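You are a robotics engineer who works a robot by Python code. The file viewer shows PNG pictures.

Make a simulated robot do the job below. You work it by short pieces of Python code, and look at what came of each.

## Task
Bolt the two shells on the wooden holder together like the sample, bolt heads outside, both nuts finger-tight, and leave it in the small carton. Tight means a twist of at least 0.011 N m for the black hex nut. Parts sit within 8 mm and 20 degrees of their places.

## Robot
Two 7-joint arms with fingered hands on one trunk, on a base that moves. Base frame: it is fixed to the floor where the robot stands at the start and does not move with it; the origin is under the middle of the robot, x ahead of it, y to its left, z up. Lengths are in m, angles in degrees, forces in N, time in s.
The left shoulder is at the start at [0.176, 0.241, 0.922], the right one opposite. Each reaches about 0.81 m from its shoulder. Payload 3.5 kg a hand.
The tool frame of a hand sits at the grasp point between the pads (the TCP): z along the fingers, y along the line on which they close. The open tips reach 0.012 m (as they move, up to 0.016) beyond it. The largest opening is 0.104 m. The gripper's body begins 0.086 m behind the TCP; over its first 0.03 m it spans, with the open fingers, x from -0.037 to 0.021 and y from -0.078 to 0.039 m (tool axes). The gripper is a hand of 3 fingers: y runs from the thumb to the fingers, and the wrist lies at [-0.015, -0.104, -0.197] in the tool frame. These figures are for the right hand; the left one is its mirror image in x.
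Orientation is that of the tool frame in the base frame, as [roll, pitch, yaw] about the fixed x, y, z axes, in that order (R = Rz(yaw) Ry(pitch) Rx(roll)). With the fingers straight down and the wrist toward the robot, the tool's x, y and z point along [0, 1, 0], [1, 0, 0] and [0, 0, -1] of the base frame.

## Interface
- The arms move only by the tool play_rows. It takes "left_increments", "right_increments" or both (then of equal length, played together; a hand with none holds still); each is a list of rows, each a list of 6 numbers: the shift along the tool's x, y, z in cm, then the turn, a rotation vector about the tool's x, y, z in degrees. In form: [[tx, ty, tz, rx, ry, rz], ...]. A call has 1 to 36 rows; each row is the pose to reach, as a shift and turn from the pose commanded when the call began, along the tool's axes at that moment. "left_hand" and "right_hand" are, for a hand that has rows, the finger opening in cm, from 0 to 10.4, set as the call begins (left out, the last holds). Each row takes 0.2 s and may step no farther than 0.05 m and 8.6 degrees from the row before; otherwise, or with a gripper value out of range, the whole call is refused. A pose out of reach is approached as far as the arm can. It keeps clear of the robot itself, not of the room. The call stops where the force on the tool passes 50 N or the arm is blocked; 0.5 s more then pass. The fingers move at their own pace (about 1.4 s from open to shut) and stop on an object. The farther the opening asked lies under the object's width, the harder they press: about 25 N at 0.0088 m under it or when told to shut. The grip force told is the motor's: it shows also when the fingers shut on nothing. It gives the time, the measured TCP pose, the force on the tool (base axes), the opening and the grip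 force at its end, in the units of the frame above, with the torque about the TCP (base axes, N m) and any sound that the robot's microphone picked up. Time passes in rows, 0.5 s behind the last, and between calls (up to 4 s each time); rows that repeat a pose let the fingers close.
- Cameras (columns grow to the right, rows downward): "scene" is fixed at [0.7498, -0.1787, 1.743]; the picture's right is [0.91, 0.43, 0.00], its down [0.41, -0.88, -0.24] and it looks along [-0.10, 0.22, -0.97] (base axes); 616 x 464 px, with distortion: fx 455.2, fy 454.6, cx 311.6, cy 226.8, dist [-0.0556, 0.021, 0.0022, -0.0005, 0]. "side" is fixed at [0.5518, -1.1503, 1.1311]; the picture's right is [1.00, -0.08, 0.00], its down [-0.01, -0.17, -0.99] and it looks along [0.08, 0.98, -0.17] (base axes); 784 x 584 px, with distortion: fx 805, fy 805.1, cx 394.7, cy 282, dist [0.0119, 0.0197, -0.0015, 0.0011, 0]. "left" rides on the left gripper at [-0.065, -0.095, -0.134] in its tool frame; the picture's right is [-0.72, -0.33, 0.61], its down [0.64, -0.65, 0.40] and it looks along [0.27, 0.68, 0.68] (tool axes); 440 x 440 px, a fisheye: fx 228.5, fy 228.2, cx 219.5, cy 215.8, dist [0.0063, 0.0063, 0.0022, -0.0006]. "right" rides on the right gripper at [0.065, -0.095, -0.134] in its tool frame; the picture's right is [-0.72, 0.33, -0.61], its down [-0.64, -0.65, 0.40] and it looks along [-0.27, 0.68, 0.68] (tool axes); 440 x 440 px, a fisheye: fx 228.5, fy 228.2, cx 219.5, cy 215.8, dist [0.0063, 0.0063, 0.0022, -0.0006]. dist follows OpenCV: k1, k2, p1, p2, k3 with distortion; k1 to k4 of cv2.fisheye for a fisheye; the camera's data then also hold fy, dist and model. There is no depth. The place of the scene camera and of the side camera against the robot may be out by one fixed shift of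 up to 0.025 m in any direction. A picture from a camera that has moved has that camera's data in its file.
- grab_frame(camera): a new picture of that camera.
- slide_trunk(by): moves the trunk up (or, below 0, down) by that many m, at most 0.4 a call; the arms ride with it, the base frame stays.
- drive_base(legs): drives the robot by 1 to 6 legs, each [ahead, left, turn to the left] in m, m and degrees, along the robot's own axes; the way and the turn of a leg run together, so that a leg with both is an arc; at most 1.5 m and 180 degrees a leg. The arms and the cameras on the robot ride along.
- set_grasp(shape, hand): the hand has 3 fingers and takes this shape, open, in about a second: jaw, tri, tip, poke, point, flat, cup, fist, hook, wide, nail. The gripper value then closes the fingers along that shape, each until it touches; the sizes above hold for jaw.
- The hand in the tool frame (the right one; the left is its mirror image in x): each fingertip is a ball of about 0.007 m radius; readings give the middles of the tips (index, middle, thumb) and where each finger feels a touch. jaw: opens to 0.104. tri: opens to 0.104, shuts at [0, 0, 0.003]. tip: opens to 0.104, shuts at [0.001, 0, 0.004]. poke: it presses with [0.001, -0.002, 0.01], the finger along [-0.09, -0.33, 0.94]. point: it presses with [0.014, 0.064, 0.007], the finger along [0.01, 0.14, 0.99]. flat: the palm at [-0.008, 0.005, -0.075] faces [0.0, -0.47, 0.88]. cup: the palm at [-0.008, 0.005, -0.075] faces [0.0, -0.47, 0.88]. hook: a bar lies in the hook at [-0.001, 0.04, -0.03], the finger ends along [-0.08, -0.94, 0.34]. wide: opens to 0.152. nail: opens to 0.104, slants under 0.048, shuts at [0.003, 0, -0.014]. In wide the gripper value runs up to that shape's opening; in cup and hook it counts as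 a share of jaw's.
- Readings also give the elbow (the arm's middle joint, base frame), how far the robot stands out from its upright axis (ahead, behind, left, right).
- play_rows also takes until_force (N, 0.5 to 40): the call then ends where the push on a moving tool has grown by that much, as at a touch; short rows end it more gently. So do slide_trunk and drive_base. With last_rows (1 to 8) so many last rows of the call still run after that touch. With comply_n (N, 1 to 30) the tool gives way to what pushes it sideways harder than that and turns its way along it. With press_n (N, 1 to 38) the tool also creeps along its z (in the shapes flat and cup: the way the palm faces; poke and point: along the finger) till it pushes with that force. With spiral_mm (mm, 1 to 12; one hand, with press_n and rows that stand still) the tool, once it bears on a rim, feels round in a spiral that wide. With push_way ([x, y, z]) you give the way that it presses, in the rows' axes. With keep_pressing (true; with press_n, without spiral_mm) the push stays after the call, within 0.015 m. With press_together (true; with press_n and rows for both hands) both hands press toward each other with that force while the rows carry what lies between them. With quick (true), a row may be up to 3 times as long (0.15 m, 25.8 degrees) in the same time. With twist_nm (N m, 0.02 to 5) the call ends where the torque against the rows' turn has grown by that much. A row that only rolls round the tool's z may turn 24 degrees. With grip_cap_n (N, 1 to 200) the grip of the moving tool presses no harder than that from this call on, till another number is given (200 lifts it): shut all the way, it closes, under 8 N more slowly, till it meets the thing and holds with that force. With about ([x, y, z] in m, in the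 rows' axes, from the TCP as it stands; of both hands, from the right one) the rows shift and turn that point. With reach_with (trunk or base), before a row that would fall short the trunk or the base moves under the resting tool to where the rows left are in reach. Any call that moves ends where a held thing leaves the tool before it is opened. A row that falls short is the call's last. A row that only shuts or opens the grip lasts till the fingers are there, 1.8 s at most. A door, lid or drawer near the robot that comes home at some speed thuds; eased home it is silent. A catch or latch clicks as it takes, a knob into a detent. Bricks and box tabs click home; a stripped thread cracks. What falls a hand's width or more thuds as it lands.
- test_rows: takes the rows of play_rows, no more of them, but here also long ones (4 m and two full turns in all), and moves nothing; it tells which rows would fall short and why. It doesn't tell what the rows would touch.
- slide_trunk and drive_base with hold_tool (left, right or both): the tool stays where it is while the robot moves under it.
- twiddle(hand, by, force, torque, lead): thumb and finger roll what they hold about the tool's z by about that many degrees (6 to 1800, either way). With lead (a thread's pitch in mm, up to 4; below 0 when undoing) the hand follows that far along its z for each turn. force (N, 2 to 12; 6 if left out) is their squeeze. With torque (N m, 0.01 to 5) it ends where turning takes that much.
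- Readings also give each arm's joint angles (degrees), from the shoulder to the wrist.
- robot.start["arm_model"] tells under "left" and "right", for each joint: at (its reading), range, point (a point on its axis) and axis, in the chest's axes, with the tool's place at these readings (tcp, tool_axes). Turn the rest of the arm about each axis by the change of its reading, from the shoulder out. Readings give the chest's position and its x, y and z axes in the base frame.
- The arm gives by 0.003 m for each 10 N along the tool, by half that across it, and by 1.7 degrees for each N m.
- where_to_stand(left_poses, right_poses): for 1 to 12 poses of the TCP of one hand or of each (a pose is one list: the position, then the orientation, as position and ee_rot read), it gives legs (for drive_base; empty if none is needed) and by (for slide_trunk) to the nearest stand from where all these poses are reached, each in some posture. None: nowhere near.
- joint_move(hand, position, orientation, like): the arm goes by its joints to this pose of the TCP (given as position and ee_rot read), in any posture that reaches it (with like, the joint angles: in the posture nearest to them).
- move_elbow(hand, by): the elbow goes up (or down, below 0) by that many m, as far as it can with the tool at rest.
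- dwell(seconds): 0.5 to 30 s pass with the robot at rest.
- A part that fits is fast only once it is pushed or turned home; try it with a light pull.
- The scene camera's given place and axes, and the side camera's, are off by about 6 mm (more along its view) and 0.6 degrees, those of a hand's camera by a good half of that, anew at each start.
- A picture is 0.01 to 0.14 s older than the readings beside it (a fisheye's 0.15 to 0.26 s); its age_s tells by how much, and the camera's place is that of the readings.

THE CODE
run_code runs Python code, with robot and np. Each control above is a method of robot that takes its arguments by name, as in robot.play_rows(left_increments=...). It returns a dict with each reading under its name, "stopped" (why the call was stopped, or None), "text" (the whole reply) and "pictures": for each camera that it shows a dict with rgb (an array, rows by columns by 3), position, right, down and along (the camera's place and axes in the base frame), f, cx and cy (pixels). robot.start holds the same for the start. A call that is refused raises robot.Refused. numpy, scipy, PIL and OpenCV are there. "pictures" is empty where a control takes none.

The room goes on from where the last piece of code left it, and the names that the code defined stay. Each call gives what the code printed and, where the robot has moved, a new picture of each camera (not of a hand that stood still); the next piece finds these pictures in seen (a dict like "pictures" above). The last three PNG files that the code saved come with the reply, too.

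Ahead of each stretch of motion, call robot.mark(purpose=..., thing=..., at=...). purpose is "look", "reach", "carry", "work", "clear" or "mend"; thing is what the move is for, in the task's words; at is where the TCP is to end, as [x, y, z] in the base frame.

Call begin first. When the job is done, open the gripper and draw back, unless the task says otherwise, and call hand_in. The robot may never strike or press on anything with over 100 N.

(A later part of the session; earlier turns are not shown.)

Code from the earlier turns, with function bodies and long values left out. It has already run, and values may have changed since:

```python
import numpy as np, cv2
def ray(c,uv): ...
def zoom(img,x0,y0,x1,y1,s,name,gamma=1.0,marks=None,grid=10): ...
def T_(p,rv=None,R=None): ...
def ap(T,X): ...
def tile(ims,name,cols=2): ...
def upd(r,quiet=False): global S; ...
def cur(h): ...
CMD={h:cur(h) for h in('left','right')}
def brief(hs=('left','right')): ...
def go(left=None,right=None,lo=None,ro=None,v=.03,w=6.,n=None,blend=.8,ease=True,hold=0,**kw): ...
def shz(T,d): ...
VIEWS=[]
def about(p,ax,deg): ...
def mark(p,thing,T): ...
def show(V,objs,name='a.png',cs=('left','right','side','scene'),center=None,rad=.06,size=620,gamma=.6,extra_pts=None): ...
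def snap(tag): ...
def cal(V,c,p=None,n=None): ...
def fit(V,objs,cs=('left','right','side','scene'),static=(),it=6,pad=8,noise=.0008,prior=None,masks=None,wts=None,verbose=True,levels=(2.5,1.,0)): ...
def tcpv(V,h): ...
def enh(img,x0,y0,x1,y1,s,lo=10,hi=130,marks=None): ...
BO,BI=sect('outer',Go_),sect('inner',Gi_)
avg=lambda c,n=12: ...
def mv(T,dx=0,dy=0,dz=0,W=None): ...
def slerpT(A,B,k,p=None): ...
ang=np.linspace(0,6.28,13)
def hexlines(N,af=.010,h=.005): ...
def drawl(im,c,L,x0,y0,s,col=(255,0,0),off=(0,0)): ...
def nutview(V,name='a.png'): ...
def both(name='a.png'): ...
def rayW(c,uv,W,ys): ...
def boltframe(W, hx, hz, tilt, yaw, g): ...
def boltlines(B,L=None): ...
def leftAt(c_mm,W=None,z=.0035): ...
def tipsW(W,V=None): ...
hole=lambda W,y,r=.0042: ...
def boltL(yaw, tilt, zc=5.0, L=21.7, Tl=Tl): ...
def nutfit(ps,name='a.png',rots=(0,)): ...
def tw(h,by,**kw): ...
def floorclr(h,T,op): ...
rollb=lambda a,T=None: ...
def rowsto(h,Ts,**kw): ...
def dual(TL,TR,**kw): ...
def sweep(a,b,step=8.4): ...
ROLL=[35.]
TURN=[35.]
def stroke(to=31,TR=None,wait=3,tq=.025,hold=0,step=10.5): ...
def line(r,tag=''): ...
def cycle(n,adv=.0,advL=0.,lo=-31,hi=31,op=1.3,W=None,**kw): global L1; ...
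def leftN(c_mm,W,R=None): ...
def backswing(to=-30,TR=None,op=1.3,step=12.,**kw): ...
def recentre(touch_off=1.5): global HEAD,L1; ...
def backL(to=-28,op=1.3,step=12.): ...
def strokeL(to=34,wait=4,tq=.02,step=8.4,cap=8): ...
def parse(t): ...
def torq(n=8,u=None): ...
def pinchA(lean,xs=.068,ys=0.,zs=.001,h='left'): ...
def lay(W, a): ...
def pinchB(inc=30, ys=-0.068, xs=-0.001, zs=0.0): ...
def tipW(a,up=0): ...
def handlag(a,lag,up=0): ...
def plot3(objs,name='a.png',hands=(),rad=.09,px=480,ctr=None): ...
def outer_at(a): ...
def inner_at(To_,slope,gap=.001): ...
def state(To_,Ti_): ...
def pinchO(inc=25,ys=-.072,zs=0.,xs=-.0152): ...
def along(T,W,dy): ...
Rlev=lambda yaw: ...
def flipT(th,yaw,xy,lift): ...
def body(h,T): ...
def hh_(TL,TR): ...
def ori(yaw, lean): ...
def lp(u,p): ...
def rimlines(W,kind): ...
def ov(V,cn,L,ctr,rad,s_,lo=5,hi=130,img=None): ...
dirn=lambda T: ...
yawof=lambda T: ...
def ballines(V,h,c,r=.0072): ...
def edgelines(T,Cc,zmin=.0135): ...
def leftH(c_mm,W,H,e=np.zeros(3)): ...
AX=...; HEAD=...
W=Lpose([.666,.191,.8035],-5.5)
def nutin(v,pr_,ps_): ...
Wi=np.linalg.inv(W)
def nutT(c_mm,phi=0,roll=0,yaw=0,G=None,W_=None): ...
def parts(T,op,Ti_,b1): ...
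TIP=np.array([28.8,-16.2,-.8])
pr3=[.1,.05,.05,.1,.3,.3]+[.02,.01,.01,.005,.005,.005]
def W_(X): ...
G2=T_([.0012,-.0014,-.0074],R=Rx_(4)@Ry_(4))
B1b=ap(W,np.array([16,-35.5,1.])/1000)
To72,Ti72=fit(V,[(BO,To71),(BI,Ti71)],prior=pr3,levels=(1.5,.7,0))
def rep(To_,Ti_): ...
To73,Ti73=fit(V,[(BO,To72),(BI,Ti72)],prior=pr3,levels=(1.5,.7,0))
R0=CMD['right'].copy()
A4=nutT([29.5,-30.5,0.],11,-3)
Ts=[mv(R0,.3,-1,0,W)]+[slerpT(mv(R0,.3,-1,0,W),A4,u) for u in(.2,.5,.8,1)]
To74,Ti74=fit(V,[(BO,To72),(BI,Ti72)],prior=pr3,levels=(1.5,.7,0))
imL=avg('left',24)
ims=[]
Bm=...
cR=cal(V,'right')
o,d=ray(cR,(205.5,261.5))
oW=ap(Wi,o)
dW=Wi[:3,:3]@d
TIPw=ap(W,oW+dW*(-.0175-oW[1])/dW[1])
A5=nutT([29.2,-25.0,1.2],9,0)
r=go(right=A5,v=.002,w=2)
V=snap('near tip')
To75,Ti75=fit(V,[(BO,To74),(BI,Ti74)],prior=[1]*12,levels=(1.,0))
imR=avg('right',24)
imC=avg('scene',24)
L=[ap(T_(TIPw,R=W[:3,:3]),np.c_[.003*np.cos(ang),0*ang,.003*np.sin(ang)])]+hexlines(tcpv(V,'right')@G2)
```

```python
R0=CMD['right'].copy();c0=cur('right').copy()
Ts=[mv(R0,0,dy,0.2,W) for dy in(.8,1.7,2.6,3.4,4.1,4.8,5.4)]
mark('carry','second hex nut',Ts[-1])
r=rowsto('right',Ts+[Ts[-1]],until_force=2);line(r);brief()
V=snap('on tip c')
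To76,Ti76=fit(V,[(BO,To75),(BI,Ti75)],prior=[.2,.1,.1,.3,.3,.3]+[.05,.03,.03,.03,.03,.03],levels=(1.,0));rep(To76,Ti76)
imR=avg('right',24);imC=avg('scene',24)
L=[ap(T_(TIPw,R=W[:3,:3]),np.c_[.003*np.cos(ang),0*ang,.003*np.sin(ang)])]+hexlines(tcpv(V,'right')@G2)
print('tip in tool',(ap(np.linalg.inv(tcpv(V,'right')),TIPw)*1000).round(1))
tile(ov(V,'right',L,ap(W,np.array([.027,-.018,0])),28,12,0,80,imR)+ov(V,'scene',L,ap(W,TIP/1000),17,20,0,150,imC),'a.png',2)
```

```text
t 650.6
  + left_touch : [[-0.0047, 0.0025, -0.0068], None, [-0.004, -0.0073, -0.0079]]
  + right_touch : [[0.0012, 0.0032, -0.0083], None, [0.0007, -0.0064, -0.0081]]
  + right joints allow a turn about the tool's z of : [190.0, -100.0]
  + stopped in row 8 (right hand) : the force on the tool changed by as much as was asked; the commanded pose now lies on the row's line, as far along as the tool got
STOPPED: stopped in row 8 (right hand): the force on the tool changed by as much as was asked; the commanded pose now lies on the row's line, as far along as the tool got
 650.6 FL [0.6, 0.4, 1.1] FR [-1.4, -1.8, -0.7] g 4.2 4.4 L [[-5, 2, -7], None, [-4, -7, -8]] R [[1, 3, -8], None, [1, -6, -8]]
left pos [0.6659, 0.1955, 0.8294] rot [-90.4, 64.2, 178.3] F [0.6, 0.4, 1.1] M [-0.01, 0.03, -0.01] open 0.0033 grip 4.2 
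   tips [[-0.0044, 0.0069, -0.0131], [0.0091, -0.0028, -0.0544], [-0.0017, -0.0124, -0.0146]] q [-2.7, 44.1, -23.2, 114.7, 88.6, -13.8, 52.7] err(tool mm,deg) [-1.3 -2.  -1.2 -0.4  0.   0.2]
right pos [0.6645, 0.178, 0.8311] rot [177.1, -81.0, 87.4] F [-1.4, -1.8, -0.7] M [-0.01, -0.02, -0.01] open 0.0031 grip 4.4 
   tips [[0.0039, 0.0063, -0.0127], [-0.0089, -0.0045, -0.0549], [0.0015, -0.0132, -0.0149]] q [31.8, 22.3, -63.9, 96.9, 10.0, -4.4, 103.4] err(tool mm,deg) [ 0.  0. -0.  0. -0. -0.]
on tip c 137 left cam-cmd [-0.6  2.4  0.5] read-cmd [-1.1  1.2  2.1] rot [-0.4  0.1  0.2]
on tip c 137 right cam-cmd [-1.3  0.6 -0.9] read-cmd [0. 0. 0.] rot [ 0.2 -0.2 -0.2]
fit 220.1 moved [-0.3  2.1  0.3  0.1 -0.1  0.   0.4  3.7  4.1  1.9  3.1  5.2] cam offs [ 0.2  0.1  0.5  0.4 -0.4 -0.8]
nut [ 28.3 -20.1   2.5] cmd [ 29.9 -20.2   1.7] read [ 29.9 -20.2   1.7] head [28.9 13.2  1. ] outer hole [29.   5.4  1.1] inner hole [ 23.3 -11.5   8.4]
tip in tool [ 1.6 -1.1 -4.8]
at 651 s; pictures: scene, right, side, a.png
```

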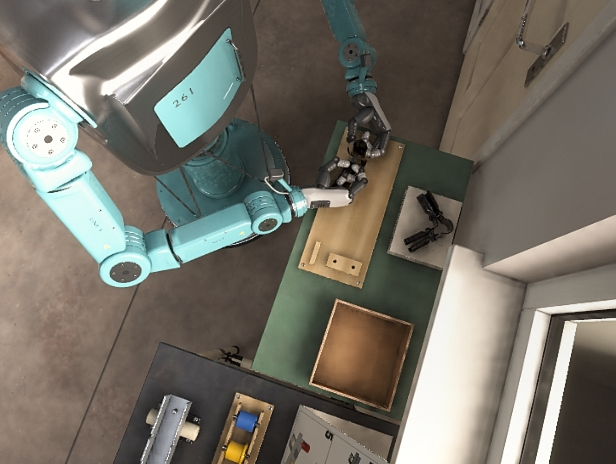

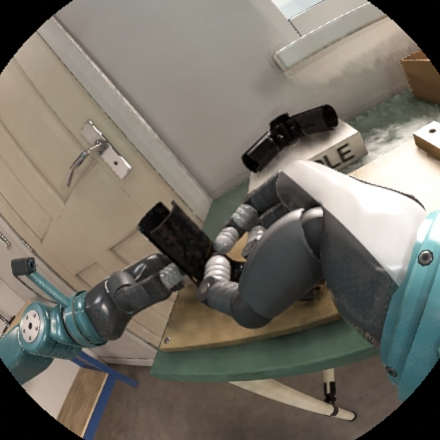

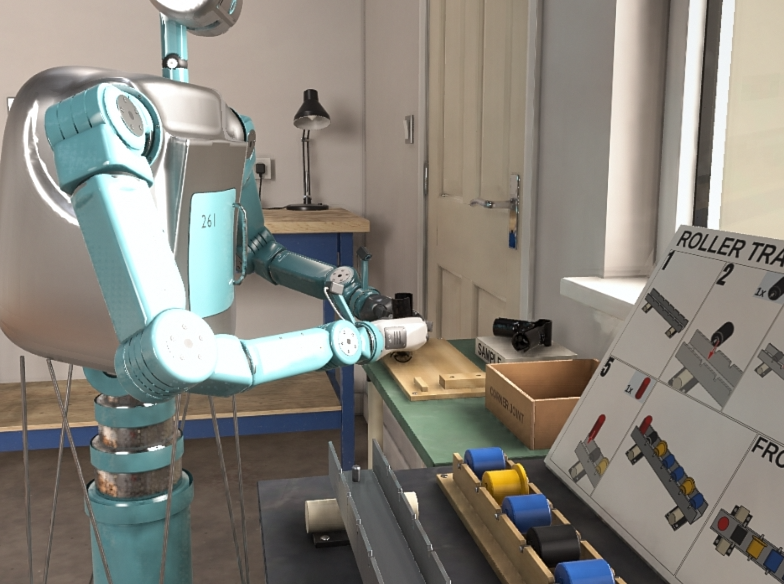

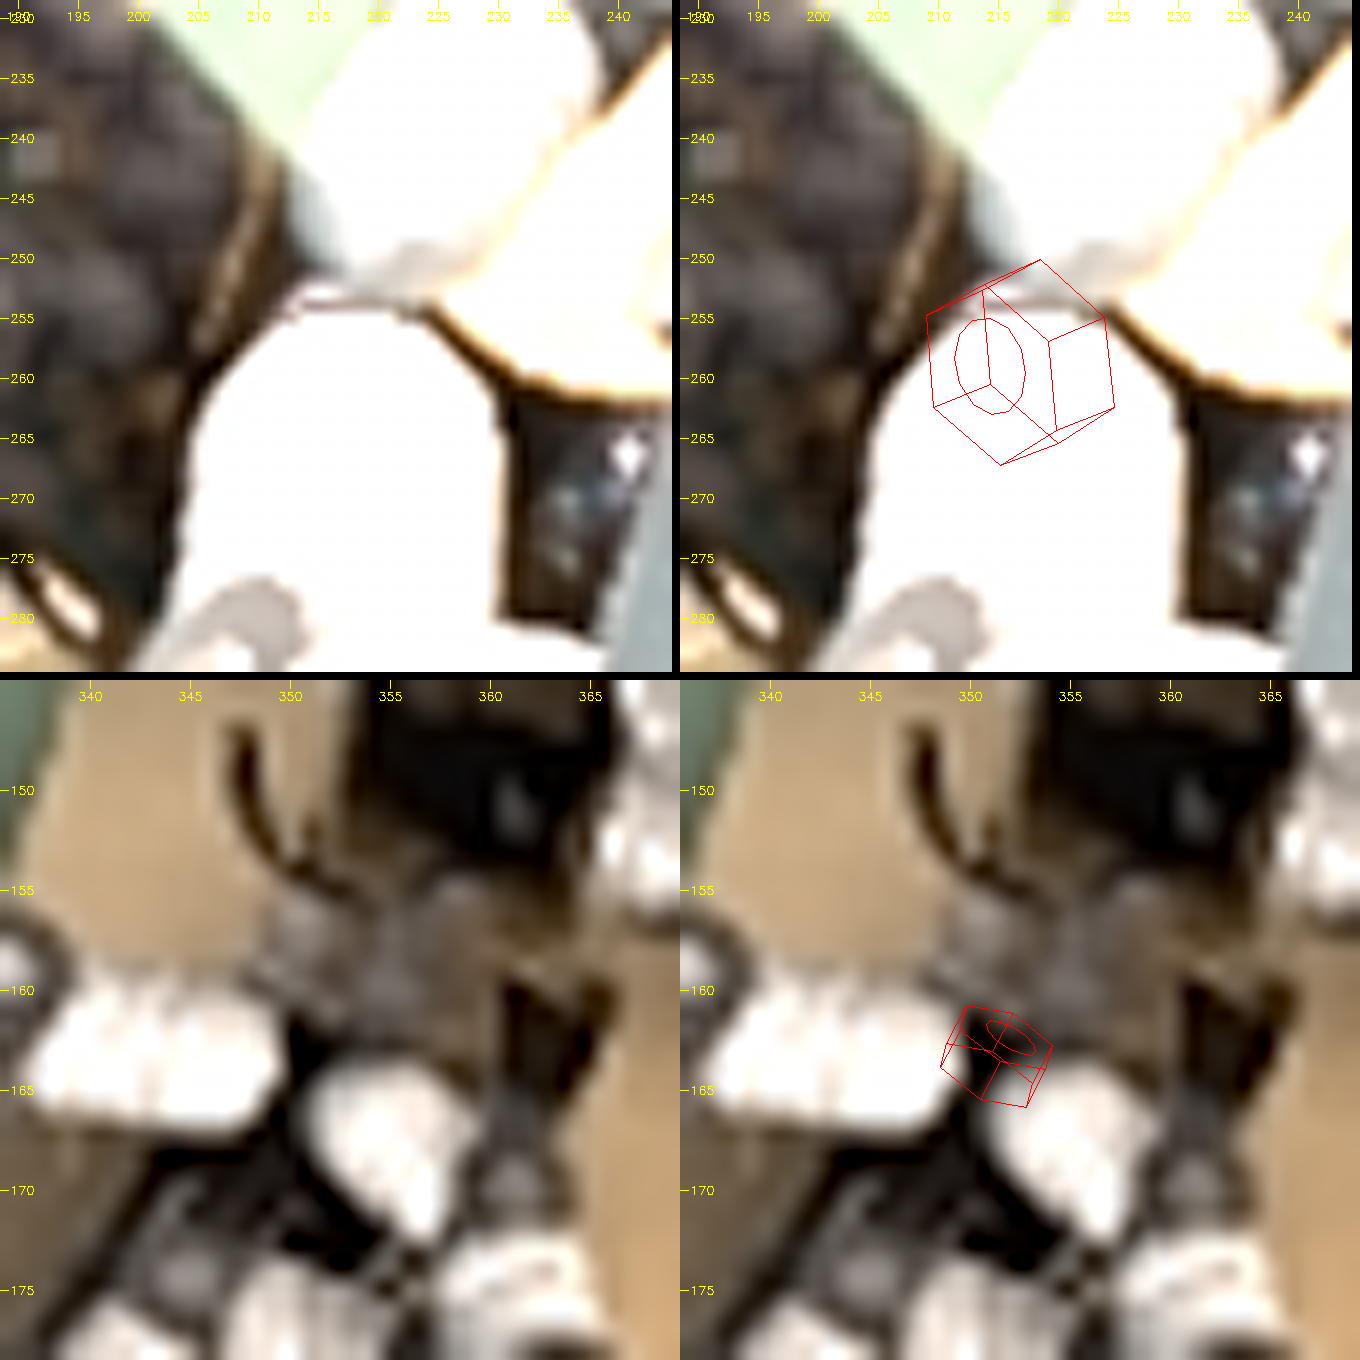

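```python
HEAD=np.array([-.0040,-.0023,-.0065]);L1=CMD['left']@about(HEAD,AX,26);ROLL[0]=-26
A=[-26,-26]+sweep(-26,33,6.5);adv=np.interp(A,[-26,33],[0,1.0])
TL=[shz(rollb(a),[0,0,d/1000]) for a,d in zip(A,adv)]
mark('work','second hex nut',CMD['right'])
r=dual(TL,[CMD['right']]*len(TL),left_hand=0,right_hand=0,grip_cap_n=7);L1=shz(L1,[0,0,.001]);ROLL[0]=33;TURN[0]=59;line(r);brief()
V=snap('roll n2')
To77,Ti77=fit(V,[(BO,To76),(BI,Ti75)],prior=[.2,.1,.1,.3,.3,.3]+[.05,.03,.03,.03,.03,.03],levels=(1.,0));state(To77,Ti77);rep(To77,Ti77);both('a.png')
```

```text
653.7 FL [1.3, 2.5, -0.5] FR [-1.6, -1.6, -1.0] g 7.1 5.6 L [[-6, 3, -9], None, [-5, -8, -7]] R [[2, 3, -8], None, [0, -7, -8]]
left pos [0.6695, 0.1957, 0.8318] rot [90.1, 56.4, -1.6] F [1.3, 2.5, -0.5] M [-0.01, -0.01, -0.01] open 0.0036 grip 7.1 
   tips [[-0.0039, 0.0073, -0.0143], [0.0093, -0.0028, -0.0548], [-0.0017, -0.0124, -0.0146]] q [-0.8, 9.0, 2.8, 87.9, 131.4, -59.4, -56.4] err(tool mm,deg) [-2.4 -0.1 -2.5  0.   0.   0.6]
right pos [0.6645, 0.1774, 0.8296] rot [177.1, -81.0, 87.4] F [-1.6, -1.6, -1.0] M [-0.01, -0.02, 0.03] open 0.0037 grip 5.6 
   tips [[0.0039, 0.0063, -0.0127], [-0.0078, -0.0049, -0.0543], [0.0013, -0.0113, -0.0145]] q [31.8, 22.4, -63.9, 97.1, 10.0, -4.4, 103.4] err(tool mm,deg) [-1.6  0.  -0.4  0.  -0.  -0. ]
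roll n2 138 left cam-cmd [-0.4  1.3  0.9] read-cmd [-1.3  2.5  2. ] rot [-0.   0.2  0.6]
roll n2 138 right cam-cmd [ 0.3 -1.  -0.1] read-cmd [ 0.  -0.6 -1.5] rot [ 0.2 -0.1 -0.1]
fit 530.0 moved [ 0.6 -0.5 -0.4  0.7 -2.2 -0.9 -0.9  5.7 -1.1  3.9 -4.1 -4.6] cam offs [ 0.3  0.3  1.  -0.8  0.  -1.4]
rel [-0.4  0.2  0.4 -1.1  2.  -5.4]
O [[-0.04, 0.105, -0.994, 0.665], [-0.029, 0.994, 0.106, 0.189], [0.999, 0.033, -0.037, 0.804]]
I [[-0.015, 0.121, -0.993, 0.662], [-0.126, 0.984, 0.122, 0.191], [0.992, 0.127, 0.0, 0.801]]
inner hole in outer [24.3 -7.8  2.7] min z -0.9 7.8
nut [ 28.4 -21.2   2. ] cmd [ 29.9 -20.2   1.7] read [ 28.4 -20.8   1.6] head [30.4 10.5  0.2] outer hole [29.8  4.5  1.7] inner hole [ 24.8 -11.    4.3]
at 654 s; pictures: scene, left, side, a.png
```

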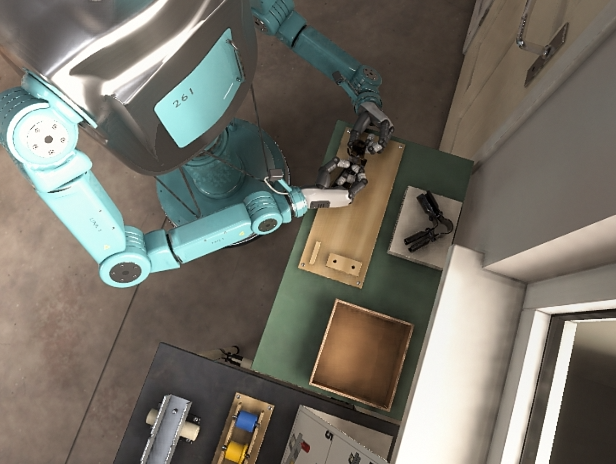

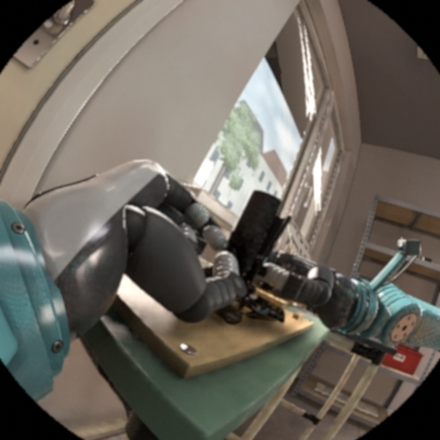

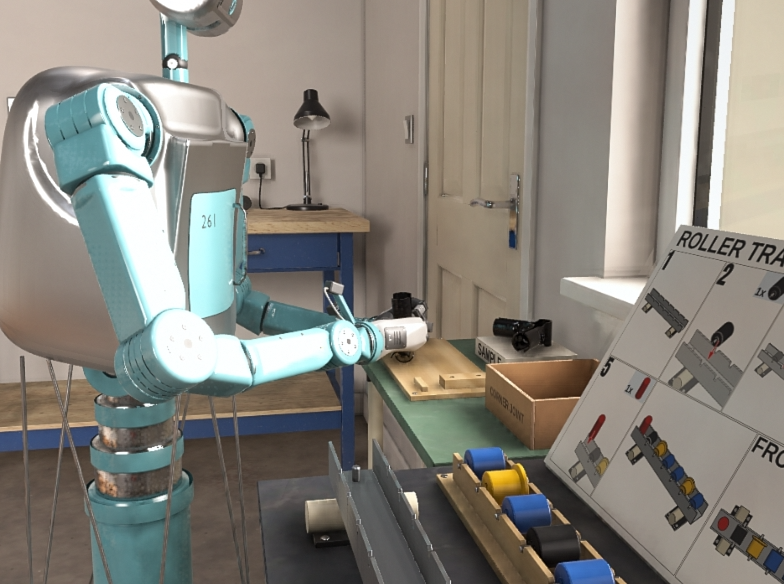

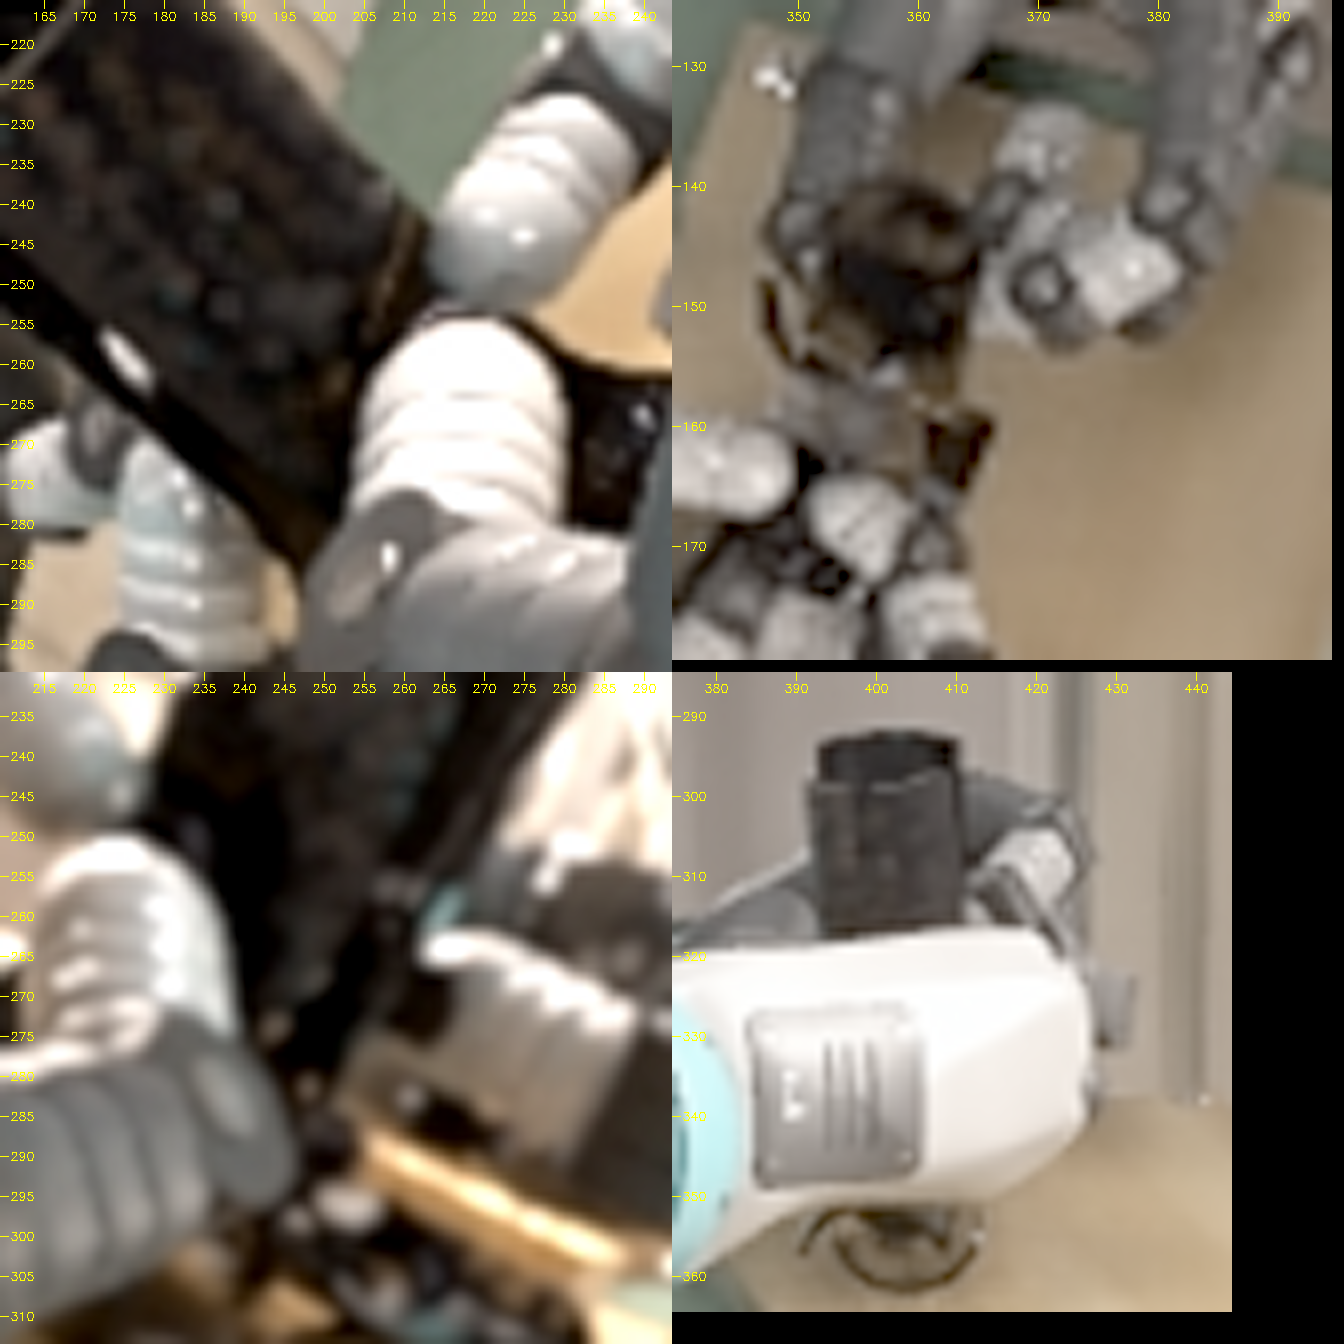

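```python
r=upd(robot.dwell(seconds=.5),True);line(r,'before')
R0=CMD['right'].copy()
mark('work','second hex nut',mv(R0,0,-3,0,W))
r=rowsto('right',[mv(R0,0,dy,0,W) for dy in(-1,-2,-2.8,-3.2,-3.2,-3.2,-3.2)]);line(r);print(W_(ap(cur('right'),G2[:3,3])),W_(ap(cur('left'),HEAD)))
```

```text
before 654.2 FL [0.57, 2.95, -1.08] FR [-0.42, -2.55, -1.18] g 6.4 6.8 L [[-6, 2, -8], None, [-5, -7, -7]] R [[2, 4, -8], None, [0, -7, -8]]
t 655.7
  + left_mean force : [0.27, 0.3, -0.31]
  + left_touch : [[-0.0053, 0.0019, -0.0087], None, [-0.0053, -0.0064, -0.0066]]
  + right_mean force : [0.22, -0.72, -0.12]
  + right_touch : [[-0.0001, 0.0026, -0.0074], None, [-0.001, -0.0074, -0.007]]
  + right joints allow a turn about the tool's z of : [190.0, -100.0]
 655.7 FL [0.27, 0.3, -0.31] FR [0.22, -0.72, -0.12] g 2.8 2.8 L [[-5, 2, -9], None, [-5, -6, -7]] R [[0, 3, -7], None, [-1, -7, -7]]
[ 29.3 -23.8   2.7] [30.1 10.3  2.1]
at 656 s; pictures: scene, side
```

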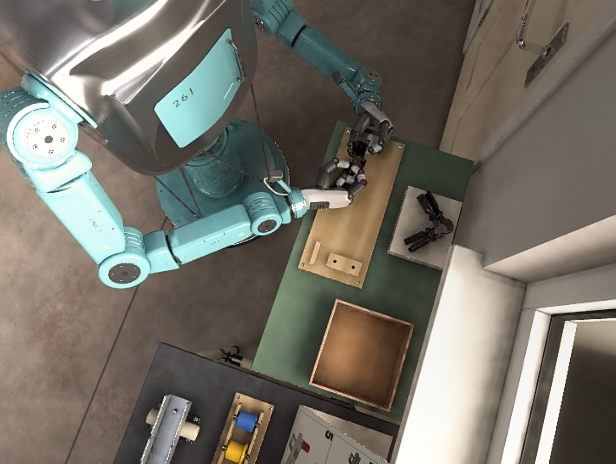

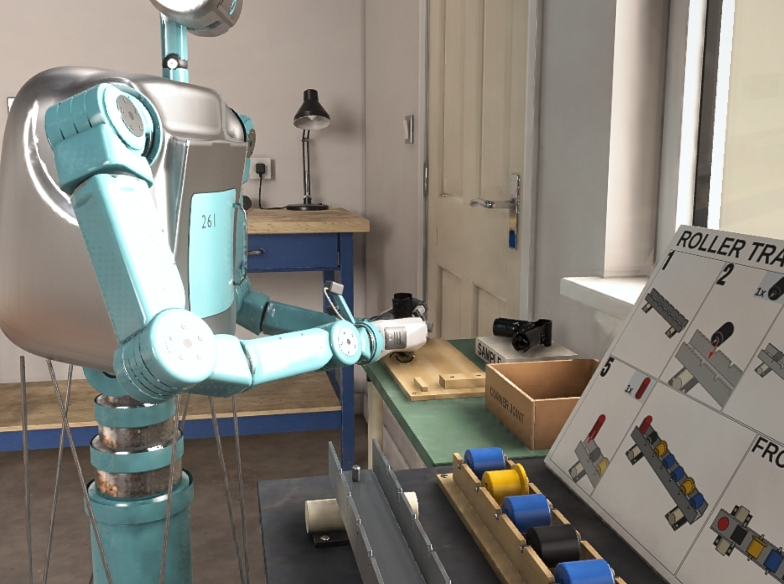

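```python
r=rowsto('right',[mv(R0,0,dy,0,W) for dy in(-4,-4.8,-5.2,-5.2,-5.2,-5.2,-5.2,-5.2)]);line(r);print(W_(ap(cur('right'),G2[:3,3])),W_(ap(cur('left'),HEAD)));brief()
V=snap('pull n2')
imR=avg('right',24);imC=avg('scene',24)
L=hexlines(tcpv(V,'right')@G2)
tile(ov(V,'right',L,ap(W,np.array([.027,-.018,0])),28,12,0,80,imR)+ov(V,'scene',L,ap(W,TIP/1000),17,20,0,150,imC),'a.png',2)
```

```text
t 657.4
  + left_mean force : [-0.01, 0.23, -0.33]
  + left_touch : [[-0.0052, 0.002, -0.0075], None, [-0.0056, -0.0071, -0.0074]]
  + right_mean force : [-0.03, -0.02, -0.35]
  + right_touch : [[0.0009, 0.0033, -0.0077], None, [-0.0006, -0.0069, -0.0074]]
  + right joints allow a turn about the tool's z of : [190.0, -100.0]
 657.4 FL [-0.01, 0.23, -0.33] FR [-0.03, -0.02, -0.35] g 2.9 3.3 L [[-5, 2, -8], None, [-6, -7, -7]] R [[1, 3, -8], None, [-1, -7, -7]]
[ 28.2 -26.4   0.8] [30.  10.1  2.2]
left pos [0.6687, 0.1947, 0.8314] rot [90.4, 56.7, -1.3] F [0.1, 0.4, -0.3] M [0.0, 0.0, -0.04] open 0.0024 grip 2.9 
   tips [[-0.0043, 0.0062, -0.0132], [0.0077, -0.0044, -0.0534], [-0.0016, -0.0119, -0.0141]] q [-0.9, 9.0, 2.7, 88.0, 131.3, -59.1, -56.2] err(tool mm,deg) [-2.5 -0.9 -1.5  0.1  0.2  0.3]
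right pos [0.6648, 0.1718, 0.8294] rot [176.5, -81.0, 88.1] F [-0.6, -0.4, -0.2] M [-0.02, 0.0, -0.04] open 0.0033 grip 3.3 
   tips [[0.0037, 0.008, -0.0128], [-0.0086, -0.004, -0.0551], [0.0032, -0.0124, -0.0153]] q [32.0, 23.3, -64.0, 97.4, 10.4, -4.1, 103.5] err(tool mm,deg) [-1.8  0.9 -0.7  0.1  0.  -0.1]
pull n2 139 left cam-cmd [-1.5  2.1  1. ] read-cmd [-2.1  1.5  1.6] rot [-0.   0.3  0.4]
pull n2 139 right cam-cmd [0.2 0.6 0.2] read-cmd [ 0.8 -1.  -1.7] rot [ 0.1 -0.1 -0.1]
at 657 s; pictures: scene, side, a.png
```

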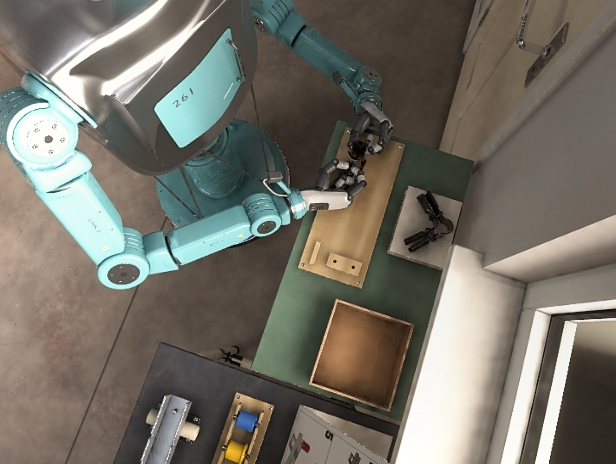

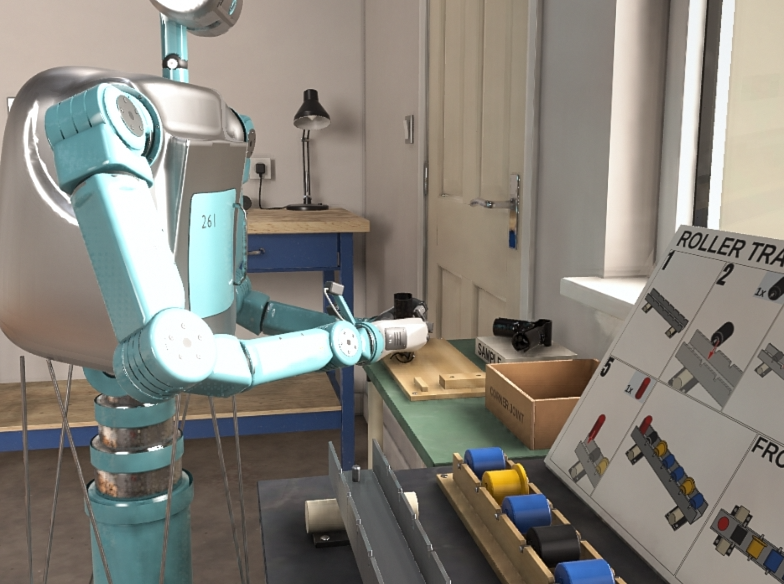

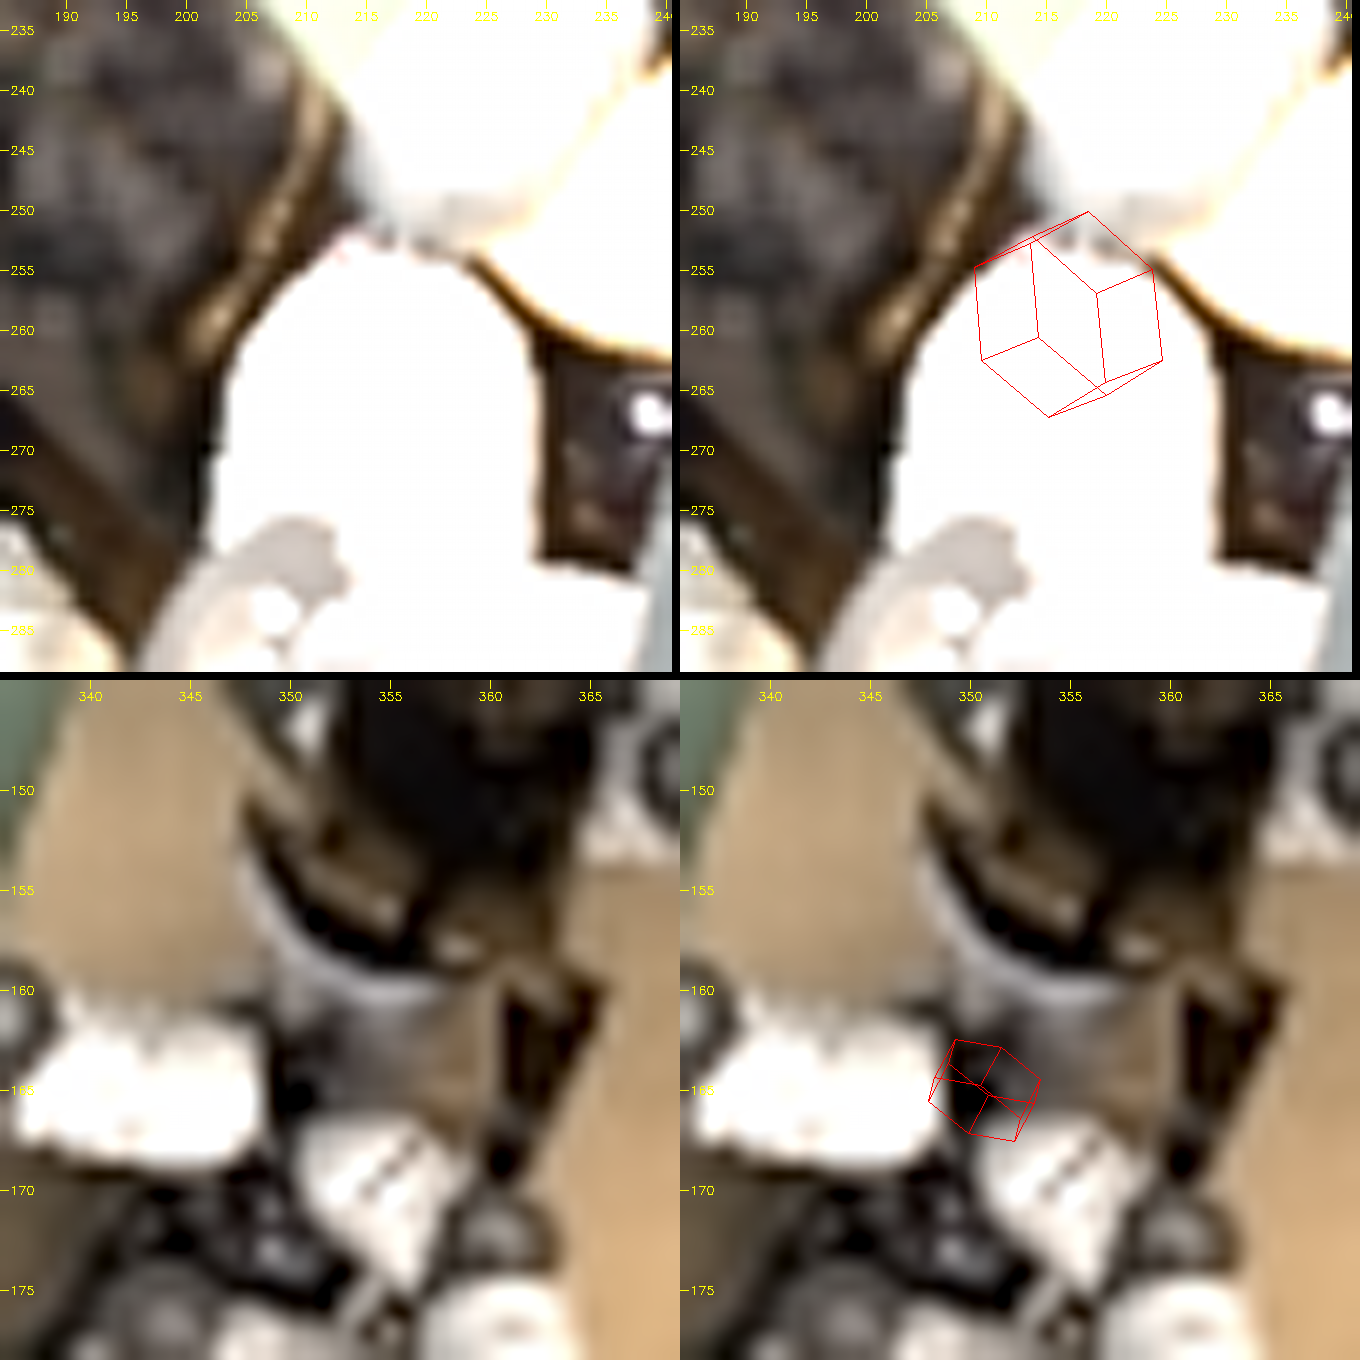

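```python
imL=avg('left',40)
To78,Ti78=fit(V,[(BO,To77),(BI,Ti75)],prior=[.1,.05,.05,.1,.2,.2]+[.02,.01,.01,.01,.01,.01],levels=(1.5,.7,0));state(To78,Ti78);rep(To78,Ti78)
Bm=tcpv(V,'left')@T_(HEAD+[0,0,.003],R=np.eye(3));L=boltlines(Bm)+[hole(Ti78,-.0074,.0035),hole(To78,.0079,.0035)]+hexlines(tcpv(V,'right')@G2)
ims=ov(V,'left',L,ap(W,np.array([.027,-.008,0])),36,10,0,70,imL)
ims+=[enh(cal(VIEWS[138],'left')['rgb'],210,225,282,297,10,0,70),zoom(imL,200,185,300,330,5,None,.5)]
tile(ims,'a.png',2)
show(V,[ap(To78,BO),ap(Ti78,BI)],'b.png',rad=.075,size=700)
```

```text
fit 407.0 moved [-0.5 -0.2  0.1  0.7  1.  -0.4 -1.   3.7 -1.6  3.8 -1.1 -5.4] cam offs [ 0.4 -0.2  0.7 -0.6  0.2 -1.3]
rel [-0.3  0.1  0.4 -2.1  4.2 -6.1]
O [[-0.021, 0.09, -0.996, 0.665], [-0.038, 0.995, 0.091, 0.189], [0.999, 0.04, -0.017, 0.804]]
I [[0.04, 0.128, -0.991, 0.661], [-0.152, 0.981, 0.12, 0.19], [0.988, 0.146, 0.059, 0.801]]
inner hole in outer [24.8 -9.6  2. ] min z -1.9 5.7
nut [ 28.9 -24.7   2.1] cmd [ 29.9 -25.4   1.7] read [ 28.2 -26.4   0.8] head [30.2 10.7  1.2] outer hole [29.5  4.2  1.7] inner hole [ 24.9 -13.1   3.6]
at 657 s; pictures: a.png, b.png
```

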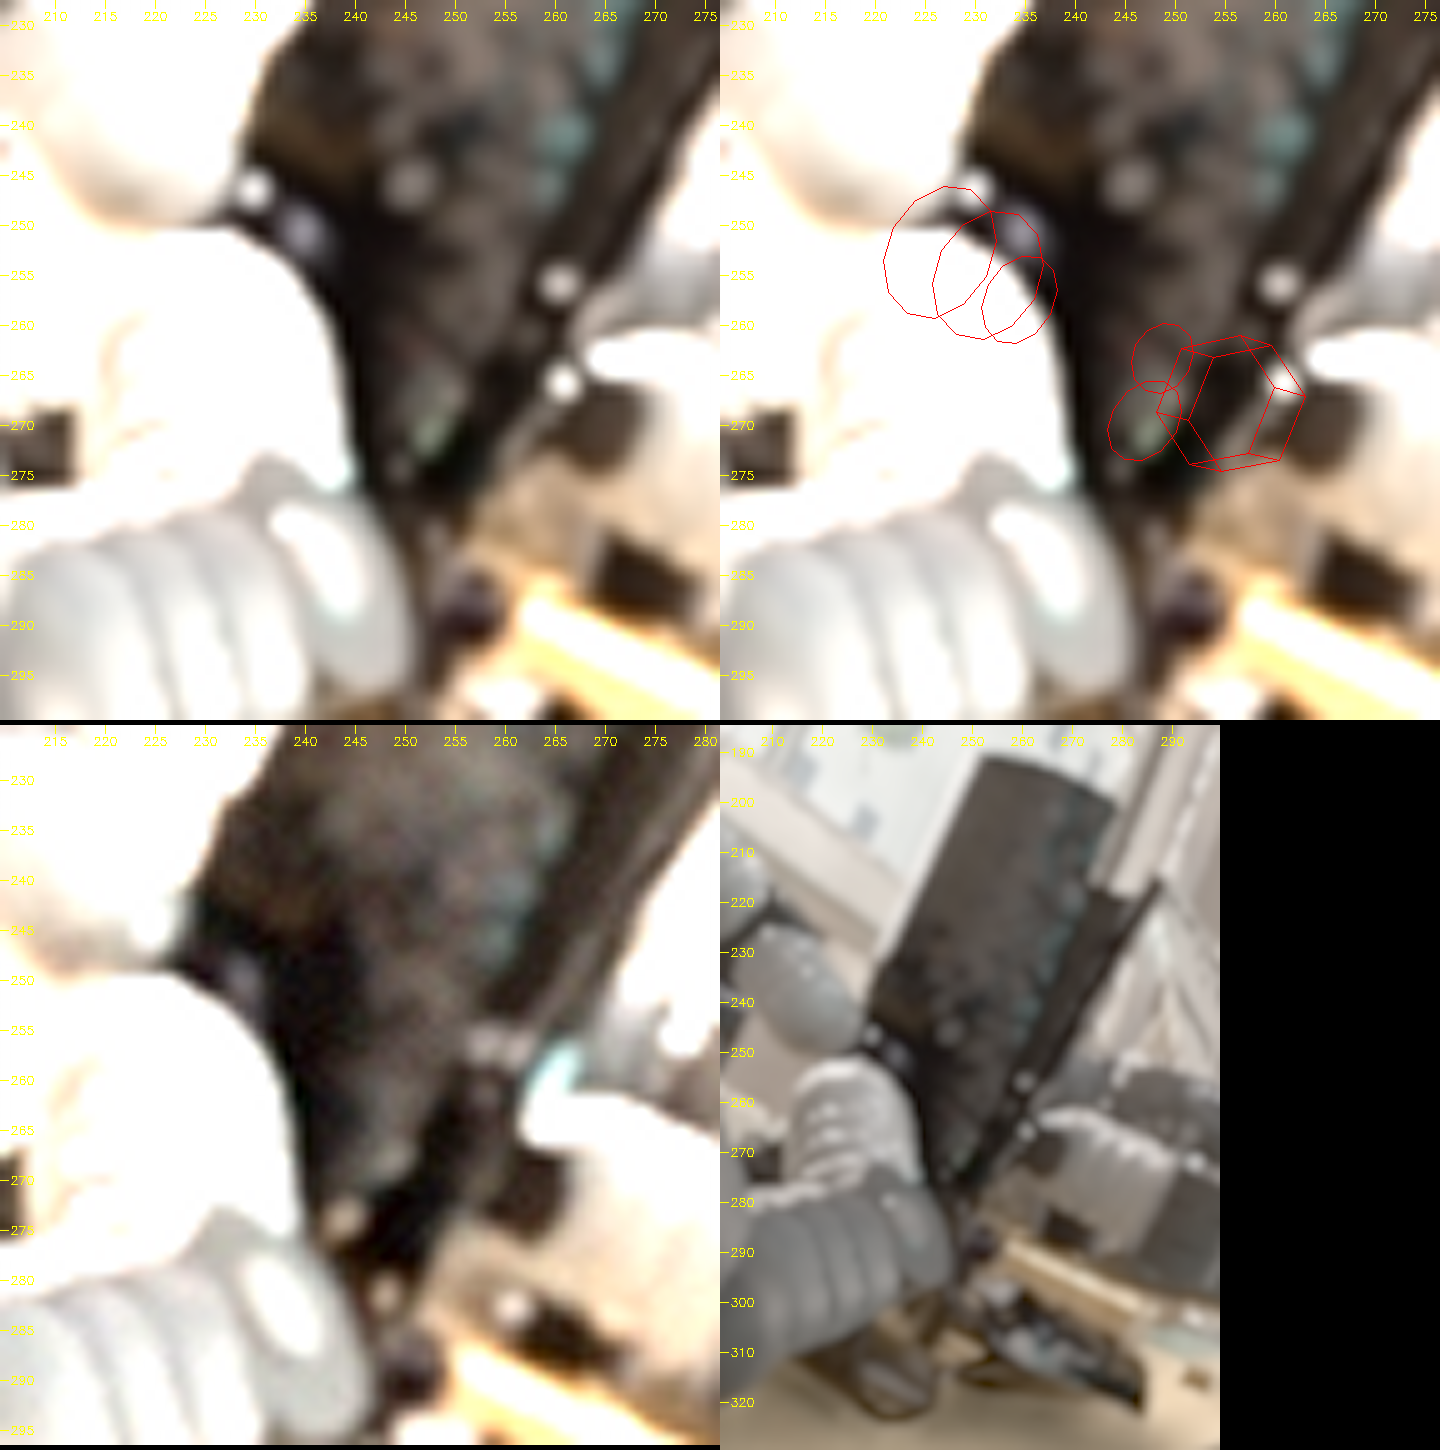

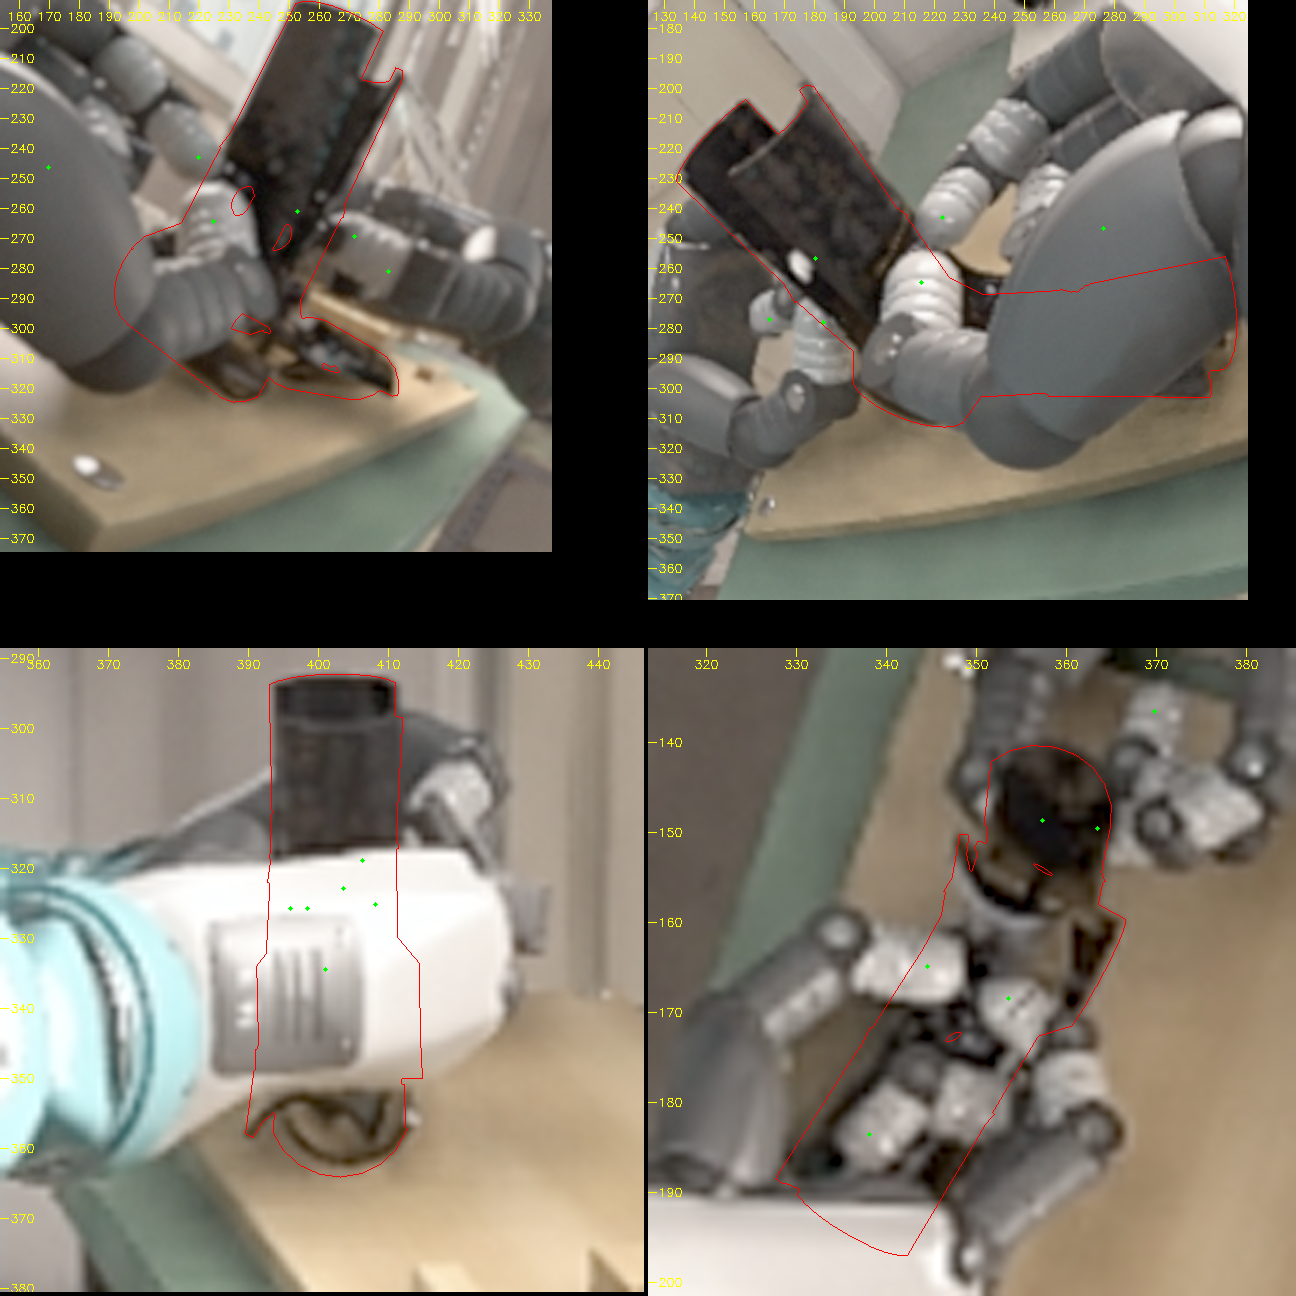

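```python
A6=mv(CMD['right'],.5,-11.5,0,W)
print([parts(slerpT(CMD['right'],A6,u),5,mv(Ti78,2,0,0,W),B1b) for u in(0,.5,1)])
mark('mend','second hex nut',A6)
r=go(right=A6,v=.004);line(r)
V=snap('see tip 2')
To79,Ti79=fit(V,[(BO,To78),(BI,Ti78)],prior=[.1,.05,.05,.1,.2,.2]+[.02,.01,.01,.01,.01,.01],levels=(1.5,.7,0));state(To79,Ti79);rep(To79,Ti79)
imR=avg('right',40);imC=avg('scene',30)
Bm=tcpv(V,'left')@T_(HEAD+[0,0,.0045],R=np.eye(3));L=boltlines(Bm)+[hole(Ti79,-.0084,.0035)]+hexlines(tcpv(V,'right')@G2)
tile(ov(V,'right',L,ap(W,np.array([.027,-.018,2e-3])),22,15,0,70,imR)+ov(V,'scene',L,ap(W,TIP/1000),17,20,0,150,imC),'a.png',2)
```

```text
[[5.4, 5.3, 8.4, 6.8], [9.7, 9.8, 9.5, 10.5], [14.7, 14.7, 10.6, 12.1]]
t 658.8
  + left_touch : [[-0.0052, 0.0018, -0.0065], None, [-0.0055, -0.0071, -0.0065]]
  + right_touch : [[0.0, 0.0025, -0.0087], None, [-0.0012, -0.0074, -0.0078]]
  + right joints allow a turn about the tool's z of : [200.0, -110.0]
right pos [0.6633, 0.1617, 0.8306] rot [176.5, -81.0, 88.1] F [0.2, 0.0, 0.5] M [0.01, 0.01, 0.01] open 0.0033 grip 3.4 
   tips [[0.0037, 0.008, -0.0128], [-0.0086, -0.004, -0.0551], [0.0032, -0.0124, -0.0153]] q [32.2, 25.2, -64.1, 98.2, 11.2, -3.2, 103.8] err(tool mm,deg) [-0.9  0.4  0.5  0.1  0.  -0.1]
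 658.8 FL [-0.4, 0.1, 0.3] FR [0.2, 0.0, 0.5] g 3.0 3.4 L [[-5, 2, -6], None, [-6, -7, -6]] R [[0, 2, -9], None, [-1, -7, -8]]
see tip 2 140 left cam-cmd [-1.5  2.2  1. ] read-cmd [-2.1  1.5  1.6] rot [-0.   0.3  0.4]
see tip 2 140 right cam-cmd [-0.1 -0.1 -0.9] read-cmd [ 0.4  0.3 -1. ] rot [ 0.1 -0.1 -0. ]
fit 250.3 moved [-0.5 -0.6  0.2  0.3  0.3  0.2 -0.8 -1.7 -1.7 -2.2  0.2  0.4] cam offs [ 0.4 -0.3  0.4 -0.8  0.3 -0.2]
rel [-0.4 -0.   0.1 -4.9  4.2 -5.9]
O [[-0.014, 0.084, -0.996, 0.664], [-0.035, 0.996, 0.084, 0.188], [0.999, 0.036, -0.011, 0.803]]
I [[0.045, 0.17, -0.984, 0.663], [-0.145, 0.976, 0.162, 0.188], [0.988, 0.135, 0.069, 0.8]]
inner hole in outer [ 24.1 -10.7  -0.3] min z -2.2 5.1
nut [ 29.4 -36.8   2.6] cmd [ 30.4 -36.9   1.7] read [ 29.4 -36.5   1.3] head [29.9 10.5  1.2] outer hole [28.9  3.6  1.9] inner hole [ 23.6 -14.8   1.3]
at 659 s; pictures: scene, right, side, a.png
```

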